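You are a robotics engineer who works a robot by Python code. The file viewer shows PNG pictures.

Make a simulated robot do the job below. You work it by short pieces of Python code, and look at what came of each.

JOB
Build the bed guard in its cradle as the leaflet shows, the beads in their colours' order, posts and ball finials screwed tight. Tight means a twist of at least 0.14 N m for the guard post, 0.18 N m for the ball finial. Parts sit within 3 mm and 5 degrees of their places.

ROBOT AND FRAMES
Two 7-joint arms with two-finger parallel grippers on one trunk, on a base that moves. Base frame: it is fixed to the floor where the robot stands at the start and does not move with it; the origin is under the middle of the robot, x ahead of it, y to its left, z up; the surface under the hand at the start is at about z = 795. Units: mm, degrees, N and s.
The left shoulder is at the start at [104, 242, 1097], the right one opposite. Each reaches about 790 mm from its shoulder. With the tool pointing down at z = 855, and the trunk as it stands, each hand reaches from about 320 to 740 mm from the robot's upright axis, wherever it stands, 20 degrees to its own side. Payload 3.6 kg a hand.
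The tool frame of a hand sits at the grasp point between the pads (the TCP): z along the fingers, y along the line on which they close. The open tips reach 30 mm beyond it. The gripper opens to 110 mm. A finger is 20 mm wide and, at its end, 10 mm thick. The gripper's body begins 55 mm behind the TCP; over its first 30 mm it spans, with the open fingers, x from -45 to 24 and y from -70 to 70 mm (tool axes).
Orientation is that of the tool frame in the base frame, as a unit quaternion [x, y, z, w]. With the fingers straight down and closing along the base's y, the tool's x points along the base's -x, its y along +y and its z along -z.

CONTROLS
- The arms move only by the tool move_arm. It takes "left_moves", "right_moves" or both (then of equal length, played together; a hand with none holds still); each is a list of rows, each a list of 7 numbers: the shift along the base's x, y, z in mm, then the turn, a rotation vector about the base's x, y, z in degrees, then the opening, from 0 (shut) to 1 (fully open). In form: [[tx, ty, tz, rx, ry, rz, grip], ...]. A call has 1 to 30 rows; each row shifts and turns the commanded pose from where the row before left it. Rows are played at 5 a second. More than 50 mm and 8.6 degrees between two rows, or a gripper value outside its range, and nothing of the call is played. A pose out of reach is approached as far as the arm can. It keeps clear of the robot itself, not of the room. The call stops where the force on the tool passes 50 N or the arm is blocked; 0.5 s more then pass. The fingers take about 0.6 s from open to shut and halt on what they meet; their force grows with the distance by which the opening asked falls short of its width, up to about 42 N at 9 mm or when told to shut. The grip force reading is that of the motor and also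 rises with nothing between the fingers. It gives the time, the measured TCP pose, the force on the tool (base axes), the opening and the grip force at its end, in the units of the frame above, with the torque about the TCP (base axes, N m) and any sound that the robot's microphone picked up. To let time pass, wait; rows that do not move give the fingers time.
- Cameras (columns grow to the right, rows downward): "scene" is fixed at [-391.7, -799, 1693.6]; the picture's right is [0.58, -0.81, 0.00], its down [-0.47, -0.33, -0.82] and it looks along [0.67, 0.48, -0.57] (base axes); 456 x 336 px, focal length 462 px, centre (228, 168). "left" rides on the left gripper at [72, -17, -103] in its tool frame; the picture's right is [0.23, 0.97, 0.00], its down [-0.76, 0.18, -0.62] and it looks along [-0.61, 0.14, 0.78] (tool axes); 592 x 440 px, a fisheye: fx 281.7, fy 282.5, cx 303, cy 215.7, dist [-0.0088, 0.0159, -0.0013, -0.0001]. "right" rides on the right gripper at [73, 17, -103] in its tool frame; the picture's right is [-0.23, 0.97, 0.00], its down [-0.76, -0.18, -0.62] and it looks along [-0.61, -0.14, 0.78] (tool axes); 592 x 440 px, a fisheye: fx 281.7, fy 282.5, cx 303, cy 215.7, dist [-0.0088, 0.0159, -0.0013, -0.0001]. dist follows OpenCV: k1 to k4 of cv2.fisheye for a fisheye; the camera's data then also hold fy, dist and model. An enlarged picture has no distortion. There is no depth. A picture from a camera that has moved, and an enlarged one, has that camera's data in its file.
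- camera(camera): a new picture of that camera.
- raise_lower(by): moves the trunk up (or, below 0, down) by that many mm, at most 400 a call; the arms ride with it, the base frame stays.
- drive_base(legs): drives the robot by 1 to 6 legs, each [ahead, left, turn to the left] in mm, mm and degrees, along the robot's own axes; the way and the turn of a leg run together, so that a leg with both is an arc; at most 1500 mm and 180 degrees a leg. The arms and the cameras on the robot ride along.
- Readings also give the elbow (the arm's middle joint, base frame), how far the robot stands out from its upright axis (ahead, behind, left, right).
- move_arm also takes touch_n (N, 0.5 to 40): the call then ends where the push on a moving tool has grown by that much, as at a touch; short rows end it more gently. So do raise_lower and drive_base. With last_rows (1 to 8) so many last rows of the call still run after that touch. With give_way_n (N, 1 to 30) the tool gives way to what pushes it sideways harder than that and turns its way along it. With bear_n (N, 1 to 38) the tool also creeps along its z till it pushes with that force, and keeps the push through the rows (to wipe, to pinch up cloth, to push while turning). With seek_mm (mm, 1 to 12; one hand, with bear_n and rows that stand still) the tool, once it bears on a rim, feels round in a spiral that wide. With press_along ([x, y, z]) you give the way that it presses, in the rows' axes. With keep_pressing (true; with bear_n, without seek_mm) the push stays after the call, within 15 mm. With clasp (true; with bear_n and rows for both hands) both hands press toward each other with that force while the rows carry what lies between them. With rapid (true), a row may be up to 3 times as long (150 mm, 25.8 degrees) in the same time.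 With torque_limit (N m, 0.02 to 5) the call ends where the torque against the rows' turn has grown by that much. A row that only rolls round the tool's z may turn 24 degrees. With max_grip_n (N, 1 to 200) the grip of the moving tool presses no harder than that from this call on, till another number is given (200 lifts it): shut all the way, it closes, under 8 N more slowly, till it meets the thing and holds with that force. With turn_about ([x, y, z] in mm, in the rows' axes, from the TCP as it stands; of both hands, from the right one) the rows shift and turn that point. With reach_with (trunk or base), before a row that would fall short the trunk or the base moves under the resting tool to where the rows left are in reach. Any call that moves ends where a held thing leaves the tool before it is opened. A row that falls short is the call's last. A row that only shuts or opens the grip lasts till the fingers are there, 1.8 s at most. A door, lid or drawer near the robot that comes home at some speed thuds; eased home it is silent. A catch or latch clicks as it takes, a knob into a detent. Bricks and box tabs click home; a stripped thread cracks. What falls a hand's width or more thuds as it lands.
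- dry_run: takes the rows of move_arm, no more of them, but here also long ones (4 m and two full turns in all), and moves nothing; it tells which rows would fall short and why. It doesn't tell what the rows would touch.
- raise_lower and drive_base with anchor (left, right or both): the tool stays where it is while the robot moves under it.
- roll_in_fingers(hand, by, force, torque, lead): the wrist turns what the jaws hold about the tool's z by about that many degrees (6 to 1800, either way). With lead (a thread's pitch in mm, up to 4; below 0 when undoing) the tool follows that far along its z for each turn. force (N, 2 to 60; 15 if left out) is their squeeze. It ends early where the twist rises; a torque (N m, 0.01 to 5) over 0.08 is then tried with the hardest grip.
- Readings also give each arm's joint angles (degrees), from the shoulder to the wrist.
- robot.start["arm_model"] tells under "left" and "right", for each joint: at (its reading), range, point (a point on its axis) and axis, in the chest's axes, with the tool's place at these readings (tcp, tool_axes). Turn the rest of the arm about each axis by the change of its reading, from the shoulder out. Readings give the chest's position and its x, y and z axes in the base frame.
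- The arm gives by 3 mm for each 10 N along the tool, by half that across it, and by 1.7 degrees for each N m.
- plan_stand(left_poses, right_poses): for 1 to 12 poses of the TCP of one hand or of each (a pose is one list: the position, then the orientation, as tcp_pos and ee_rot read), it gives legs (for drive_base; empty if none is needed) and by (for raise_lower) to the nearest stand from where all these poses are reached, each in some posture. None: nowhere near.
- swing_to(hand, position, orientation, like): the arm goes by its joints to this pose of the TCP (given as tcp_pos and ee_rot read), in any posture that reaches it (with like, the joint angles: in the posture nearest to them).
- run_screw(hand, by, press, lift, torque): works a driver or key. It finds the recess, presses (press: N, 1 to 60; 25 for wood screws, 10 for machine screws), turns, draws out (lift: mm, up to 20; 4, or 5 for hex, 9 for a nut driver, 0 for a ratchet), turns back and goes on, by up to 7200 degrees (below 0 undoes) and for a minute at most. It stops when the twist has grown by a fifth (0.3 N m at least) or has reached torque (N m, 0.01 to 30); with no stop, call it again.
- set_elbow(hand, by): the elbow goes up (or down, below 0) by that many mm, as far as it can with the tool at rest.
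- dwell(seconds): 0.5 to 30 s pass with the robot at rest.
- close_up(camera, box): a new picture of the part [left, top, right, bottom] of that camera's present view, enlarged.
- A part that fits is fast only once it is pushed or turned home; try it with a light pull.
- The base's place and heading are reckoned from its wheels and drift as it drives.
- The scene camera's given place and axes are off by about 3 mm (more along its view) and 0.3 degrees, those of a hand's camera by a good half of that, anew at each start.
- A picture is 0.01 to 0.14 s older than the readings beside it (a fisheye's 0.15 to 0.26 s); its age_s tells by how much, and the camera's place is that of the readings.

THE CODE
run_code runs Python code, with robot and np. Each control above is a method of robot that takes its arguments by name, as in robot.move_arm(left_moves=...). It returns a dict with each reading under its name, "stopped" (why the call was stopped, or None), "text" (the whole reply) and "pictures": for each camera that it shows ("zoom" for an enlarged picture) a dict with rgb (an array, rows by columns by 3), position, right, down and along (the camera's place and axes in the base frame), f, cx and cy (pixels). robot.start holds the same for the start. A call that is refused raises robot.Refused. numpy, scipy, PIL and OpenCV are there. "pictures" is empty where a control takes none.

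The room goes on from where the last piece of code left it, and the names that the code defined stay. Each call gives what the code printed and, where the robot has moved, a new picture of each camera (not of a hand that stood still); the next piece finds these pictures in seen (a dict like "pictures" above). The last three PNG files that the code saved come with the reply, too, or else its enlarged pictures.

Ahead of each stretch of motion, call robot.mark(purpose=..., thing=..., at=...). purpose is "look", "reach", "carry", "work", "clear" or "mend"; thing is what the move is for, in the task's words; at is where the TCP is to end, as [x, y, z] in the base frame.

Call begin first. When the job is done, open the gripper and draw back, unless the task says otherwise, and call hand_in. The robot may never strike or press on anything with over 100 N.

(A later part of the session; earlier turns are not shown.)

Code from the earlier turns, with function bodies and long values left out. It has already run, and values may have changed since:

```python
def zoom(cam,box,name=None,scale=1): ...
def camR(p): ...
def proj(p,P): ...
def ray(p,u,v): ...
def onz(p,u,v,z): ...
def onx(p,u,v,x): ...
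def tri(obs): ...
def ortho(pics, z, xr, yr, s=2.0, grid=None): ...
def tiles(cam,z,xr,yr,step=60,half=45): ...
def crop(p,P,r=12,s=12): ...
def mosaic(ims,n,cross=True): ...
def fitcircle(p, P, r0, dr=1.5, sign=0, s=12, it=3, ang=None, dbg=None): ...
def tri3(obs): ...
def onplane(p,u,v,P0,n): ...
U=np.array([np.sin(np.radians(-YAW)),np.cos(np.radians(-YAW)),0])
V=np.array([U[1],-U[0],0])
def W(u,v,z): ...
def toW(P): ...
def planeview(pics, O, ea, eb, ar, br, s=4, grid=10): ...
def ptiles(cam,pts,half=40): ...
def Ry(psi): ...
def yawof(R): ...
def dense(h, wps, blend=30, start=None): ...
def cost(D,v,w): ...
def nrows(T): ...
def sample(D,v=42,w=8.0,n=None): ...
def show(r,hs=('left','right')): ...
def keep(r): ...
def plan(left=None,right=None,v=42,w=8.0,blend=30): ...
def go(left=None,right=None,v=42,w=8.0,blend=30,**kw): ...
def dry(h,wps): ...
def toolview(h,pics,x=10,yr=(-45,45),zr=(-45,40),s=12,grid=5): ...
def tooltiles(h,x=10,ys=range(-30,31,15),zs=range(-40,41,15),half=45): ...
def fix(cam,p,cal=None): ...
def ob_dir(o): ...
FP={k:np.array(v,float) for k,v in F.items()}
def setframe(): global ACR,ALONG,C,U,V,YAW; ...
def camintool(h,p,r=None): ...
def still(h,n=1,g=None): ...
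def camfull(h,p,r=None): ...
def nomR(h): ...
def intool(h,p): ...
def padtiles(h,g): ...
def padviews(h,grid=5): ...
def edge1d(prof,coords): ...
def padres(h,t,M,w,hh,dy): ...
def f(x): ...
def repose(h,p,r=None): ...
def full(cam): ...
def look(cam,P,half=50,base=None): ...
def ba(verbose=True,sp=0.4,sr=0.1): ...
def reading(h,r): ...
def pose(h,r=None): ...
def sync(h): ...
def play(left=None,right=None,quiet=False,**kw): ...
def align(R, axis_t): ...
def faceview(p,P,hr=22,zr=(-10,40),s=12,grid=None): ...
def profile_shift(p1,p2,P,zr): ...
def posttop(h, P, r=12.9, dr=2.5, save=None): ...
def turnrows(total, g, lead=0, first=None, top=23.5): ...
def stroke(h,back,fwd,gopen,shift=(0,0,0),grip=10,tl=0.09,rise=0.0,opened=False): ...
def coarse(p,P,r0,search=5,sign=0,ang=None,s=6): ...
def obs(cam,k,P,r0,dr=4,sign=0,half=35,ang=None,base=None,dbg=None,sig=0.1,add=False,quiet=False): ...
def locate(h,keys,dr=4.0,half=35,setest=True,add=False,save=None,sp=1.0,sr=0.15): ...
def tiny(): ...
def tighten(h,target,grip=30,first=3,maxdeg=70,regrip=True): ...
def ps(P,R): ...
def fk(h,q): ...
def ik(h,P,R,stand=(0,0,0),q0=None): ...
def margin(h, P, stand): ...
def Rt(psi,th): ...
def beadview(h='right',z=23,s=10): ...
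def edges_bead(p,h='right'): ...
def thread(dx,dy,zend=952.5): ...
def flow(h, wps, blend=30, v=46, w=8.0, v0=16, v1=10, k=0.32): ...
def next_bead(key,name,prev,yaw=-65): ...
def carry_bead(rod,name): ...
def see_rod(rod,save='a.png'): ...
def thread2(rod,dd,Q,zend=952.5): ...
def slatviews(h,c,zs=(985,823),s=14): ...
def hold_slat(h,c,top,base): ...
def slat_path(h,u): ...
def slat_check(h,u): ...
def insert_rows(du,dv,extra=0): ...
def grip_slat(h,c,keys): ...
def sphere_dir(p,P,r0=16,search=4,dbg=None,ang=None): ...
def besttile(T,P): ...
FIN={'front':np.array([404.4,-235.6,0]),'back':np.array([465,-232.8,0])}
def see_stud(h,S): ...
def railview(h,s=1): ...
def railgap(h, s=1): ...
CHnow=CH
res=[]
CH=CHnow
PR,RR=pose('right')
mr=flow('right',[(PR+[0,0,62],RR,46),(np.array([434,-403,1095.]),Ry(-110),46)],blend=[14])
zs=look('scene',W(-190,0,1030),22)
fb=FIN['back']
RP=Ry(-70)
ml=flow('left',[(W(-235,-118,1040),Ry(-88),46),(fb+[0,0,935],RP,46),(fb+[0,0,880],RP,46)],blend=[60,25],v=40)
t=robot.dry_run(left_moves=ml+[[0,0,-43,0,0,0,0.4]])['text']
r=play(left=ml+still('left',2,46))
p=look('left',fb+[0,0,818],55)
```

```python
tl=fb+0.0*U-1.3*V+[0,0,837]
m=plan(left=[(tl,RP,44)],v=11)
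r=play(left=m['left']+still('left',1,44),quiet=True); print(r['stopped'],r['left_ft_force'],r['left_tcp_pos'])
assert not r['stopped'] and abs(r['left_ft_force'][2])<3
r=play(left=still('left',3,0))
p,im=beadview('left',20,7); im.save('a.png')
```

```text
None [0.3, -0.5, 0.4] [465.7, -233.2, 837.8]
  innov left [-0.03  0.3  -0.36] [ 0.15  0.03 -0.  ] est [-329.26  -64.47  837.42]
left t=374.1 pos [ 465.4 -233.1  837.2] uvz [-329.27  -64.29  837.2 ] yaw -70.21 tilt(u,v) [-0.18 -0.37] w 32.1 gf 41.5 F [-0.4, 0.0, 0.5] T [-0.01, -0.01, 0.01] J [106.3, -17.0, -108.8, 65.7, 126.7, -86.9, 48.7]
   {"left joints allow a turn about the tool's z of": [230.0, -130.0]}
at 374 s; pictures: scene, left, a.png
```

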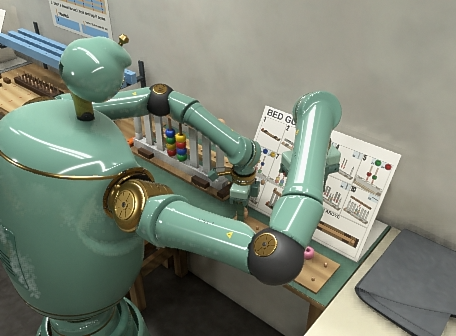

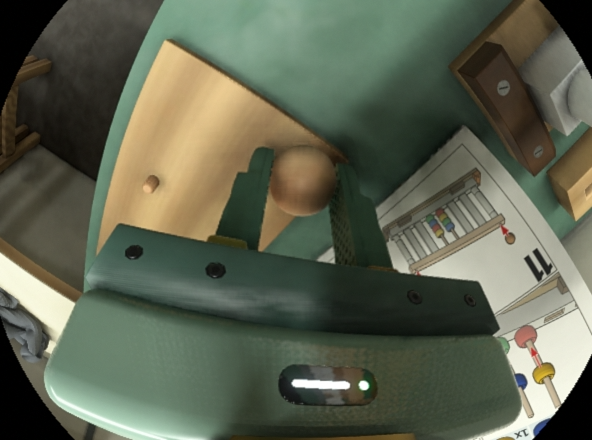

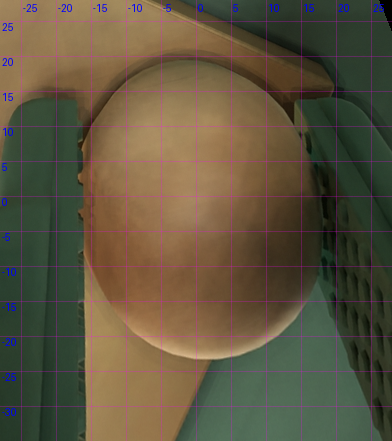

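```python
P,R=pose('left'); STUD=W(189.6,0.3,1027); RF=Ry(52)
tg=STUD+[0,0,76]-RF.apply([-0.8,0,0])
ml=flow('left',[(P+[0,0,110],R,0),(W(-235,-125,1075),Ry(-50),0),(W(100,-45,1112),Ry(30),0),(tg,RF,0)],blend=[50,70,50],v=44)
t=robot.dry_run(left_moves=ml)['text']; print(t,len(ml)); assert 'every row' in t
robot.mark(purpose='carry',thing='ball finial',at=[float(STUD[0]),float(STUD[1]),1056.])
r=play(left=ml+still('left',2,0))
see_stud('left',STUD)
```

```text
every row is in reach 22
  innov left [-2.5  -0.15  0.4 ] [ 0.11  0.31 -0.15] est [ 187.18   -0.24 1103.28]
left t=379.7 pos [ 570.6  275.8 1103.4] uvz [ 186.43   -0.29 1103.4 ] yaw 51.85 tilt(u,v) [ 0.08 -0.31] w 32.1 gf 41.1 F [-0.5, 0.1, -0.2] T [-0.03, 0.0, -0.02] J [158.4, 63.3, -123.3, 102.0, 161.6, -128.5, 145.3]
   {"left joints allow a turn about the tool's z of": [320.0, -30.0]}
stud expected in tool [-2.45  0.48 76.28]
at 380 s; pictures: scene, left, a.png
```

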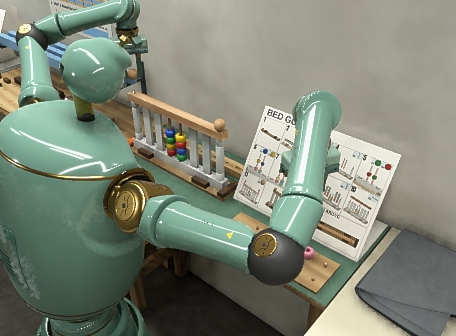

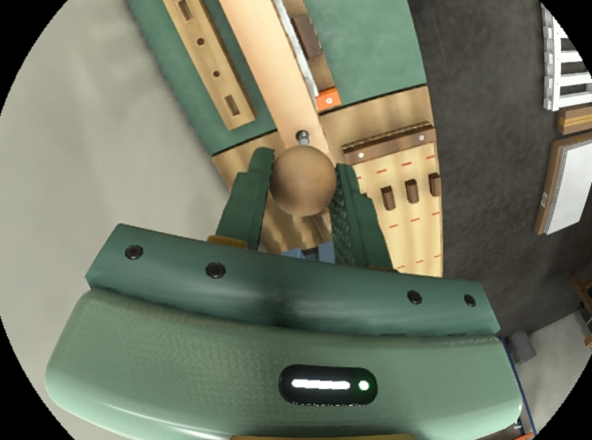

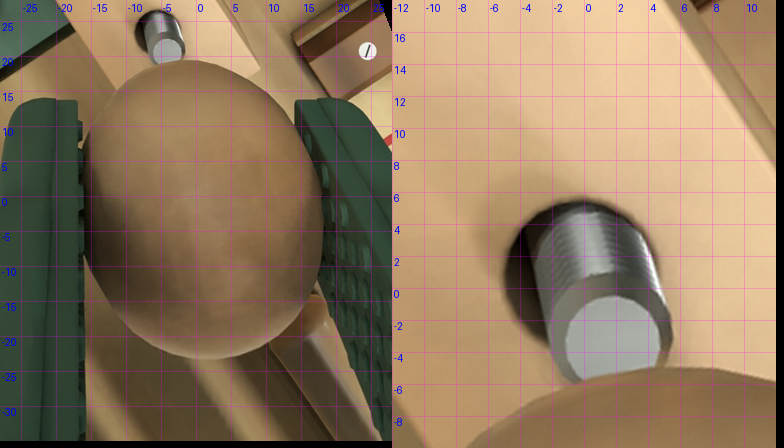

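```python
P,R=pose('left'); d=R.apply([-2.65,1.85,0])
rows=[[d[0]*.5,d[1]*.5,-4.5,0,0,0,0],[d[0]*.5,d[1]*.5,-4.5,0,0,0,0]]+[[0,0,-5,0,0,0,0]]*5+[[0,0,-3,0,0,0,0]]*2+[[0,0,-2,0,0,0,0]]*9
r=play(left=rows,touch_n=5)
print(railgap('left',-1)); railview('left',-1).save('a.png')
```

```text
innov left [ 1.78 -0.63 11.52] [ 0.1 -0.2  0.1] est [ 192.2    -0.95 1056.8 ]
STOPPED: stopped in row 15 (left hand): the force on the tool changed by as much as was asked; the commanded pose now lies on the row's line, as far along as the tool got
left t=383.1 pos [ 570.4  281.6 1056.8] uvz [ 192.2    -0.95 1056.8 ] yaw 51.95 tilt(u,v) [ 0.2  -0.12] w 32.1 gf 41.3 F [1.6, 2.7, -0.2] T [0.04, -0.07, 0.03] J [152.8, 67.8, -122.4, 107.1, 152.7, -122.4, 142.8]
   {"left joints allow a turn about the tool's z of": [340.0, -40.0], 'stopped in row 15 (left hand)': "the force on the tool changed by as much as was asked; the commanded pose now lies on the row's line, as far along as the tool got"}
(np.float64(42.74410455632268), np.float64(0.27404489530108656))
at 383 s; pictures: scene, left, a.png
```

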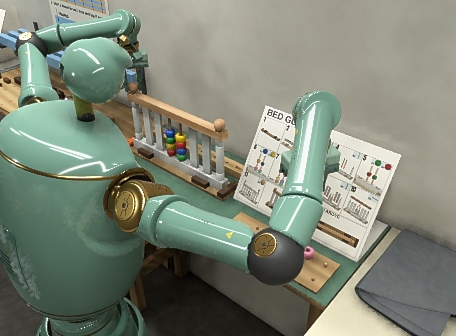

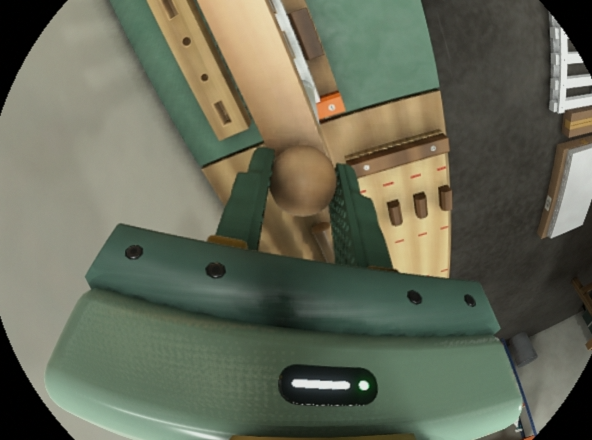

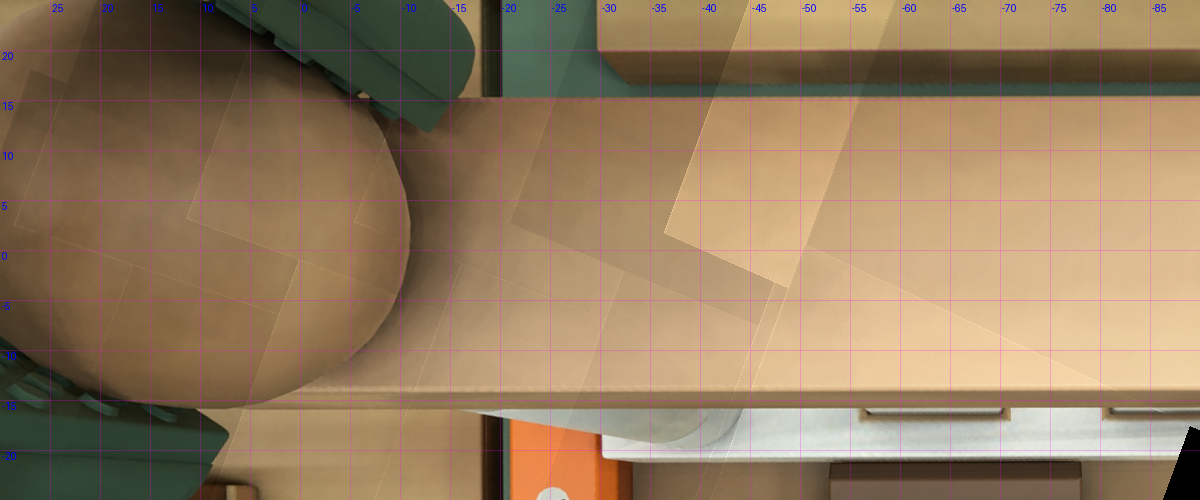

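```python
print(pose('left'))
```

```text
(array([ 570.4,  281.6, 1056.8]), Rotation.from_matrix(array([[-0.62, -0.79, -0.  ],
                            [-0.79,  0.62,  0.  ],
                            [-0.  ,  0.  , -1.  ]])))
at 383 s; pictures: none, as the robot has not moved
```

```python
robot.mark(purpose='work',thing='ball finial',at=[570.4,281.6,1052])
r=play(left=still('left',2,0)+turnrows(-315,0)+still('left',2,0),bear_n=4,torque_limit=0.15)
print(r['text'])
```

```text
innov left [-0.4   0.03 -2.5 ] [ 0.08 -0.04 -0.06] est [ 191.8    -0.92 1054.3 ]
left t=387.1 pos [ 570.4  281.2 1054.3] uvz [ 191.8    -0.92 1054.3 ] yaw 96.90 tilt(u,v) [ 0.14 -0.18] w 31.8 gf 39.7 F [0.8, 3.5, 4.1] T [0.04, -0.02, 0.01] J [108.9, 69.4, -68.6, 107.2, 164.9, -153.2, -145.2]
   {"left joints allow a turn about the tool's z of": [20.0, -350.0]}
time_s: 387.1
left_tcp_pos: [570.4, 281.2, 1054.3]
left_ee_rot: [0.748, -0.663, -0.002, 0.0]
left_ft_force: [0.8, 3.5, 4.1]
left_mean force: [-0.18, 2.59, 3.0]
left_torque: [0.04, -0.02, 0.01]
left_gripper_width: 31.8
left_finger_force: 39.7
left_joint angles: [108.9, 69.4, -68.6, 107.2, 164.9, -153.2, -145.2]
left_elbow: [394.6, 471.6, 1124.5]
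right_tcp_pos: [327.5, -483.0, 1094.3]
right_ee_rot: [0.881, 0.473, 0.003, 0.001]
right_ft_force: [-0.8, -0.5, 0.5]
right_mean force: [-0.34, 0.22, 0.04]
right_torque: [0.02, 0.01, 0.03]
right_gripper_width: 45.7
right_finger_force: 0.1
right_joint angles: [158.8, 80.2, -114.2, 112.0, -132.8, 151.8, -98.4]
right_elbow: [75.1, -550.5, 1154.8]
left joints allow a turn about the tool's z of: [20.0, -350.0]
trunk travel left (down, up): [-215.0, 548.0]
robot x, y, heading: [43.1, 12.8, -12.8]
stands out: [518.0, 314.0, 595.0, 611.0]
chest position: [127.2, -5.6, 1102.7]
chest axes: [[0.9477, -0.2177, -0.2336], [0.2239, 0.9746, 0.0], [0.2276, -0.0523, 0.9723]]
at 387 s; pictures: scene, left
```

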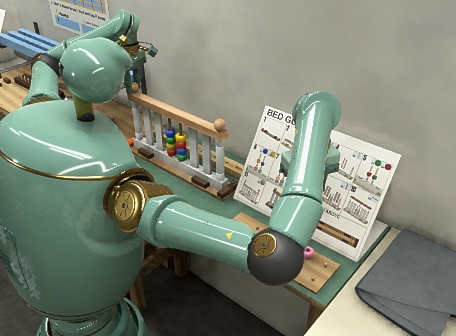

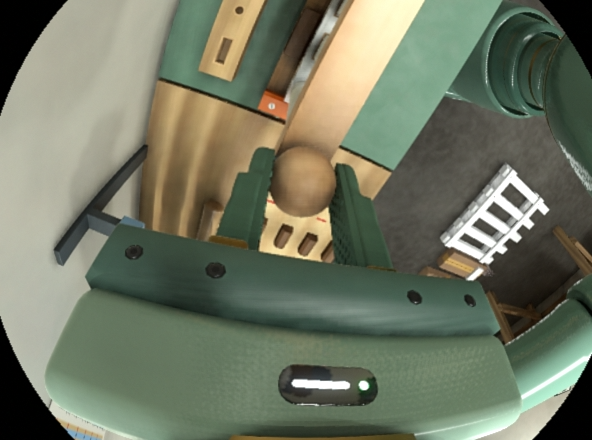

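```python
r=stroke('left',330,330,43,shift=(0,0.4,0),rise=2.0); tiny()
```

```text
gripped 32.7 8.3 F [0.3, -1.3, 0.8] T [0.01, 0.07, -0.03]
  innov left [-1.14  0.73 -0.59] [ 0.28 -0.02  0.18] est [ 191.63   -0.54 1054.39]
left t=395.9 pos [ 571.4  279.8 1053.8] uvz [ 190.48    0.19 1053.8 ] yaw 97.13 tilt(u,v) [ 0.21 -0.28] w 32.4 gf 7.0 F [-1.2, 0.3, 0.9] T [0.04, 0.03, 0.05] J [114.2, 70.0, -76.1, 107.1, 160.6, -146.9, -151.0]
   {"left joints allow a turn about the tool's z of": [20.0, -350.0]}
at 396 s; pictures: scene, t.png
```

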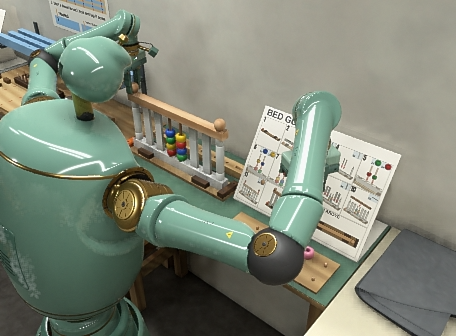

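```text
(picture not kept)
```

```python
r=stroke('left',330,330,43,rise=1.0); tiny()
```

```text
gripped 32.9 6.7 F [0.1, 1.2, 1.1] T [0.03, -0.03, -0.05]
  innov left [-0.79  0.35 -0.47] [0.08 0.25 0.08] est [ 191.17   -0.25 1053.77]
left t=404.8 pos [ 571.3  279.7 1053.3] uvz [ 190.37    0.1  1053.3 ] yaw 97.06 tilt(u,v) [-0.07 -0.48] w 32.3 gf 10.0 F [-0.9, -0.9, 0.3] T [-0.04, -0.1, -0.02] J [117.5, 70.3, -79.6, 107.0, 160.1, -144.9, -152.7]
   {"left joints allow a turn about the tool's z of": [20.0, -350.0]}
at 405 s; pictures: scene, t.png
```

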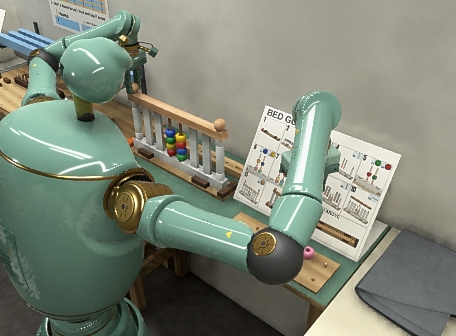

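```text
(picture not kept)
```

```python
r=stroke('left',330,330,43,rise=1.0); tiny()
```

```text
gripped 32.7 7.6 F [-0.8, -0.3, 0.4] T [-0.01, 0.05, -0.01]
  innov left [ 2.02 -0.23  0.3 ] [ 0.67 -0.03 -0.44] est [ 191.17    0.3  1053.  ]
left t=413.6 pos [ 571.5  282.5 1053.3] uvz [ 193.18    0.07 1053.3 ] yaw 96.73 tilt(u,v) [ 0.6  -0.41] w 32.2 gf 10.9 F [-0.2, 4.0, 2.7] T [0.05, -0.02, 0.01] J [113.2, 70.0, -75.1, 107.0, 160.8, -147.7, -150.8]
   {"left joints allow a turn about the tool's z of": [20.0, -350.0]}
at 414 s; pictures: scene, t.png
```

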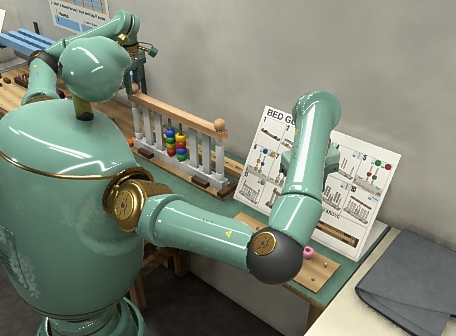

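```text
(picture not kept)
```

```python
r=stroke('left',320,300,43,rise=1.0); tiny()
```

```text
gripped 32.3 7.6 F [0.3, 2.1, 0.4] T [0.0, -0.03, 0.03]
  innov left [-0.71 -0.59 -1.18] [  0.29   0.8  148.98] est [ 191.16   -0.17 1052.3 ]
STOPPED: stopped in row 9 (left hand): the torque grew by the amount asked; the commanded pose is now the measured one
left t=421.4 pos [ 571.1  280.5 1052.3] uvz [ 191.16   -0.17 1052.3 ] yaw -93.73 tilt(u,v) [-0.49  0.02] w 32.2 gf 5.9 F [-0.3, -0.9, -1.1] T [0.04, 0.03, -0.11] J [125.6, 71.1, -89.5, 107.5, 156.4, -137.8, 10.3]
   {"left joints allow a turn about the tool's z of": [190.0, -180.0], 'stopped in row 9 (left hand)': 'the torque grew by the amount asked; the commanded pose is now the measured one'}
at 421 s; pictures: scene, left, t.png
```

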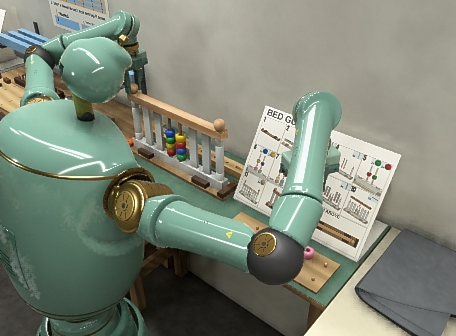

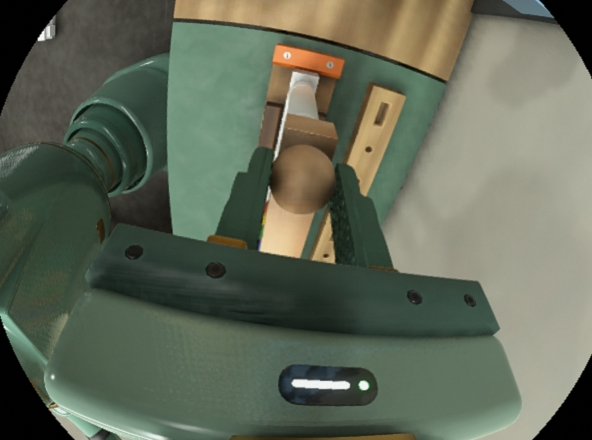

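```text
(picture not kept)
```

```python
r=play(left=still('left',2,0),max_grip_n=30,quiet=True); print('start T',r['left_torque'],r['left_finger_force'])
tot=0; T=r['left_torque'][2]
while tot<60:
    step=float(np.clip((0.27-T)/0.02*0.7,2.5,6))
    n=int(np.ceil(step/2.7))
    r=play(left=[[0,0,0,0,0,-step/n,0]]*n+still('left',1),quiet=True); tot+=step; T=r['left_torque'][2]
    print('%.1f deg'%tot,r['stopped'],'T',r['left_torque'],'F',r['left_ft_force'],'gf',r['left_finger_force'],'yaw %.1f'%yawof(reading('left',r)[1]),[(k,v) for k,v in r.items() if 'sound' in k or 'hear' in k])
    if r['stopped'] or T>=0.26: break
tiny()
```

```text
start T [-0.03, 0.01, -0.08] 27.4
6.0 deg None T [0.02, 0.1, 0.17] F [-0.4, 0.7, -0.4] gf 26.8 yaw -98.9 []
9.5 deg None T [-0.04, 0.0, 0.29] F [1.1, -0.3, -1.0] gf 27.2 yaw -102.3 []
at 425 s; pictures: scene, left, t.png
```

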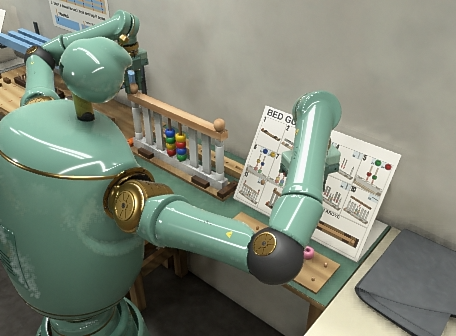

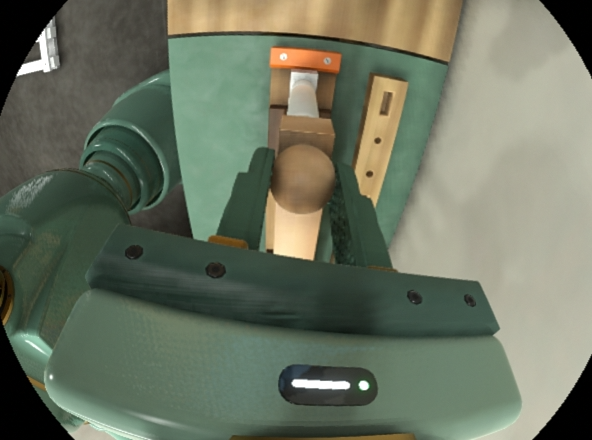

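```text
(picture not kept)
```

```python
P,R=pose('left'); print(P, toW(P))
tgt=np.array([480,400,1122.])
rows=flow('left',[(P+[0,0,68],R,46),(tgt,R,46)],blend=[14])
print(len(rows)); print(np.round(np.cumsum(np.array(rows)[:,:3],0),1))
print(robot.dry_run(left_moves=rows)['text'])
```

```text
[ 570.64  280.5  1053.14] [ 191.12   -0.63 1053.14]
9
[[  0.    0.   17. ]
 [  0.    0.   39.8]
 [ -4.5   5.9  67. ]
 [-28.3  37.3  68.3]
 [-48.9  64.5  68.5]
 [-64.4  84.8  68.6]
 [-75.7  99.8  68.7]
 [-84.3 111.1  68.8]
 [-90.6 119.5  68.9]]
left hand would fall short: row 4, 5, 6, 7, 8, 9 (row 4: joint 1, 5 at its end (1 is at the shoulder); short by 30.0 mm and 0.0 degrees; another posture of the arm reaches the last pose; with reach_with the robot looks for a place from which the rows are in reach)
at 425 s; pictures: scene
```

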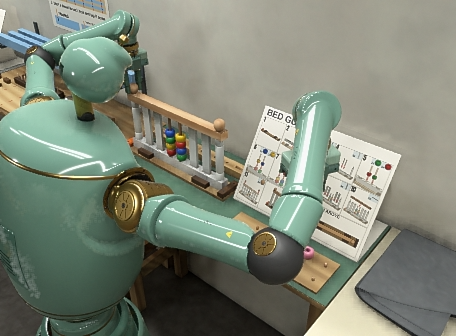

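```python
for tgt in ([540,430,1110],[570,420,1115],[520,450,1100],[500,440,1090],[480,440,1080],[560,450,1110],[480,300,1110],[590,400,1120]):
    tgt=np.array(tgt,float)
    rows=flow('left',[(P+[0,0,55],R,46),(tgt,R,46)],blend=[12])
    print(tgt,robot.dry_run(left_moves=rows)['text'][:230])
tiny()
```

```text
[ 540.  430. 1110.] left hand would fall short: row 5, 6, 7, 8, 9 (row 5: joint 1, 5 at its end (1 is at the shoulder); short by 28.0 mm and 0.0 degrees; another posture of the arm reaches the last pose; with reach_with the robot looks for a place fr
[ 570.  420. 1115.] left hand would fall short: row 6, 8 (row 6: joint 1, 5 at its end (1 is at the shoulder); short by 21.0 mm and 0.0 degrees; another posture of the arm reaches the last pose; with reach_with the robot looks for a place from which 
[ 520.  450. 1100.] left hand would fall short: row 4, 5, 6, 7, 8, 9 (row 4: joint 1, 5 at its end (1 is at the shoulder); short by 8.0 mm and 0.0 degrees; another posture of the arm reaches the last pose; with reach_with the robot looks for a place 
[ 500.  440. 1090.] left hand would fall short: row 4, 5, 6, 7, 8, 9 (row 4: joint 1, 5 at its end (1 is at the shoulder); short by 11.0 mm and 0.0 degrees; another posture of the arm reaches the last pose; with reach_with the robot looks for a place
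[ 480.  440. 1080.] left hand would fall short: row 4, 5, 6, 7, 8, 9 (row 4: joint 1, 5 at its end (1 is at the shoulder); short by 17.0 mm and 0.0 degrees; another posture of the arm reaches the last pose; with reach_with the robot looks for a place
[ 560.  450. 1110.] left hand would fall short: row 5, 6, 7, 9 (row 5: joint 1, 5 at its end (1 is at the shoulder); short by 13.0 mm and 0.0 degrees; another posture of the arm reaches the last pose; with reach_with the robot looks for a place from 
[ 480.  300. 1110.] left hand would fall short: row 4, 5, 6, 7 (row 4: joint 1, 5 at its end (1 is at the shoulder); short by 17.0 mm and 0.0 degrees; another posture of the arm reaches the last pose; with reach_with the robot looks for a place from 
[ 590.  400. 1120.] every row is in reach
at 425 s; pictures: scene, t.png
```

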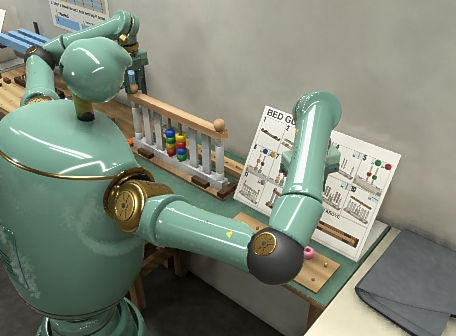

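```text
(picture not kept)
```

```python
from scipy.spatial.transform import Rotation as Rot
def camray(Pt,Rt,px):
    c=Pt+Rt.apply([72,-17,-103]); ri=Rt.apply([0.23,0.97,0]); dn=Rt.apply([-0.76,0.18,-0.62]); al=Rt.apply([-0.61,0.14,0.78])
    x=(px[0]-303)/281.7; y=(px[1]-215.7)/282.5; th=np.hypot(x,y); d=np.sin(th)*(x*ri+y*dn)/th+np.cos(th)*al
    return c,d/np.linalg.norm(d)
Rq=Rot.from_quat([0.748,-0.663,-0.002,0.0]); Pq=np.array([570.4,281.2,1054.3])
for px in ((130,222),(145,150),(60,258),(92,215)):
    c,d=camray(Pq,Rq,px); print(px,np.round(c),np.round(d,2),[np.round(c+d*(z-c[2])/d[2]) for z in (1000,900,795)])
z=robot.close_up(camera='scene',box=[0,0,200,147])
```

```text
(130, 222) [ 596.  211. 1157.] [ 0.36  0.7  -0.62] [array([ 686.,  387., 1000.]), array([744., 499., 900.]), array([804., 616., 795.])]
(145, 150) [ 596.  211. 1157.] [ 0.38  0.51 -0.78] [array([ 672.,  314., 1000.]), array([721., 380., 900.]), array([771., 448., 795.])]
(60, 258) [ 596.  211. 1157.] [ 0.53  0.73 -0.42] [array([ 797.,  488., 1000.]), array([925., 664., 900.]), array([1060.,  849.,  795.])]
(92, 215) [ 596.  211. 1157.] [ 0.48  0.67 -0.57] [array([ 728.,  394., 1000.]), array([812., 511., 900.]), array([900., 633., 795.])]
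at 425 s; pictures: 1414_zoom.png
```

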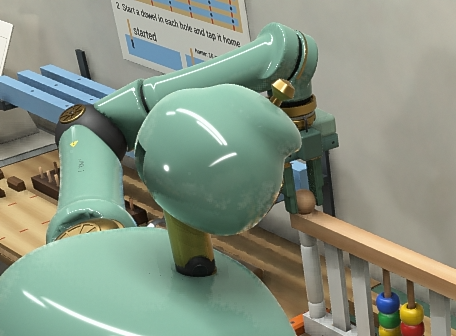

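```python
tgt=np.array([590,400,1120.])
robot.mark(purpose='clear',thing='ball finial',at=list(map(float,tgt)))
r=play(left=still('left',1,46),max_grip_n=200,quiet=True); print(r['left_gripper_width'],r['left_ft_force'],r['left_torque'])
P,R=pose('left')
rows=flow('left',[(P+[0,0,55],R,46),(tgt,R,46)],blend=[12])
r=play(left=rows+still('left',2))
print([(k,v) for k,v in r.items() if 'sound' in k or 'hear' in k])
```

```text
46.0 [0.5, 0.5, -0.6] [-0.01, -0.04, 0.0]
  innov left [0.45 0.57 0.6 ] [-0.21  0.09 -0.19] est [ 312.1     9.48 1120.42]
left t=428.2 pos [ 590.6  400.4 1120.6] uvz [ 312.23    9.65 1120.6 ] yaw -102.91 tilt(u,v) [-0.8  -0.19] w 46.0 gf 0.1 F [0.4, 0.1, 1.0] T [-0.03, -0.01, 0.01] J [163.9, 71.0, -127.8, 86.1, 164.5, -144.8, -20.3]
   {"left joints allow a turn about the tool's z of": [150.0, -190.0]}
[]
at 428 s; pictures: scene, left
```

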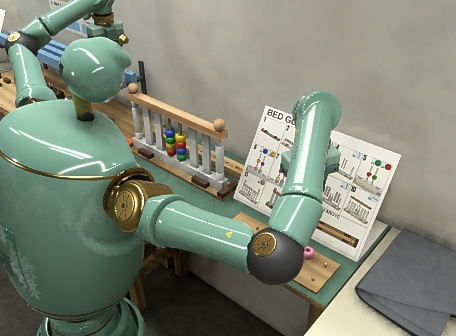

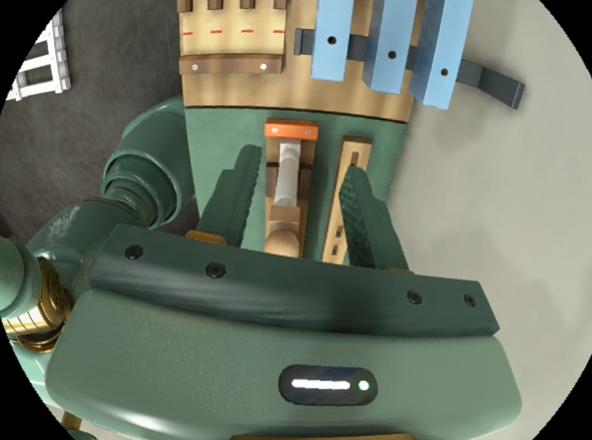

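```python
from PIL import Image
def grab(cam,box,sc=2):
    z=robot.close_up(camera=cam,box=box)['pictures']['zoom']; im=Image.fromarray(z['rgb'].astype('uint8')); return im.resize((im.width*sc,im.height*sc),Image.LANCZOS),z
a,za=grab('scene',[105,75,265,205]); a.save('f_all.png')
b,zb=grab('scene',[110,72,170,116],1); c,zc=grab('scene',[190,108,250,152],1)
d,zd=grab('scene',[140,120,210,172],1); e,ze=grab('left',[235,175,335,262],1)
W_=max(b.width+c.width,d.width+e.width); m=Image.new('RGB',(W_,max(b.height,c.height)+max(d.height,e.height)))
m.paste(b,(0,0)); m.paste(c,(b.width,0)); m.paste(d,(0,max(b.height,c.height))); m.paste(e,(d.width,max(b.height,c.height))); m.save('f_det.png')
f,zf=grab('scene',[230,150,400,300]); f.save('f_leaf.png')
```

```text
at 428 s; pictures: f_all.png, f_det.png, f_leaf.png
```

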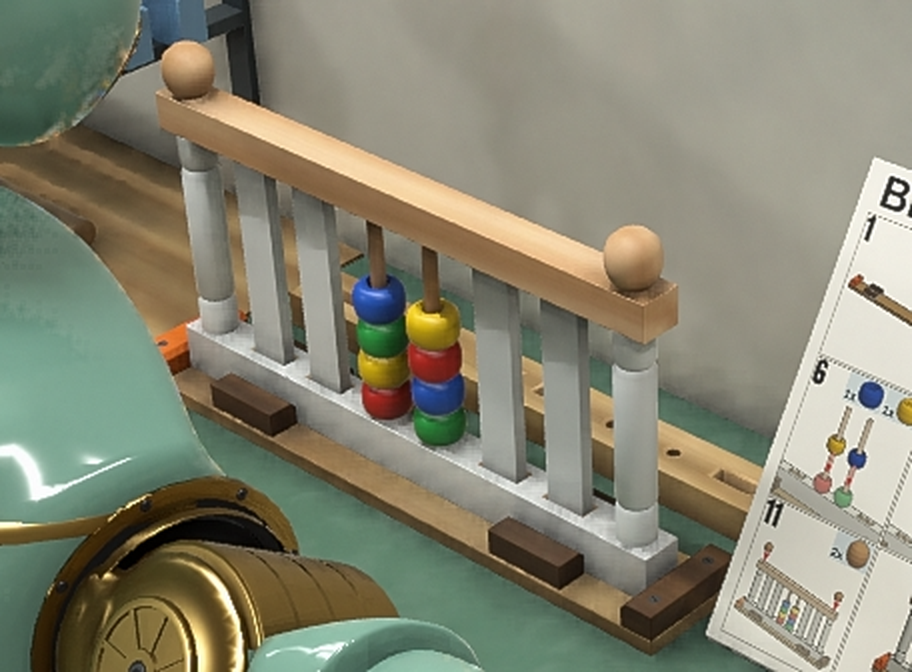

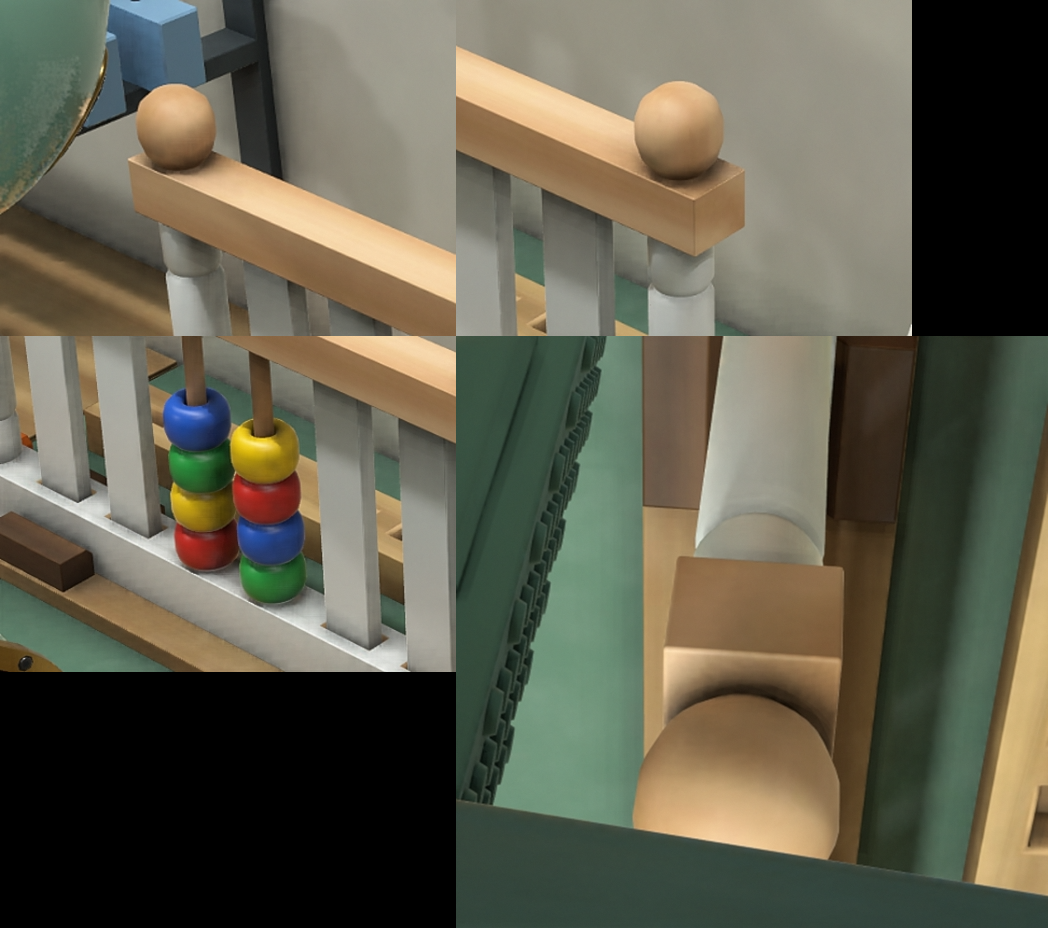

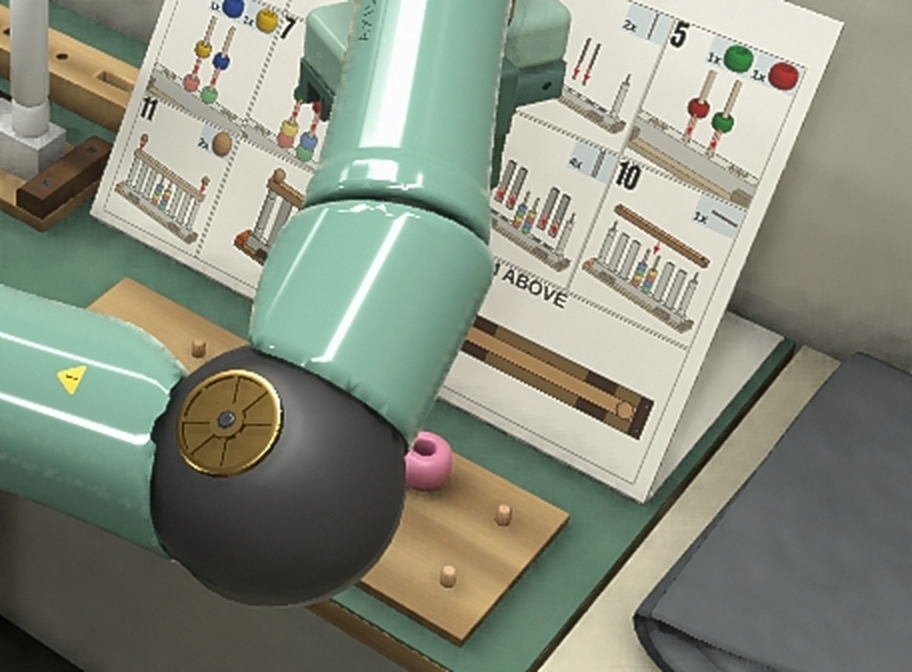

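Request:
hand_in()

```text
Handed in.
```

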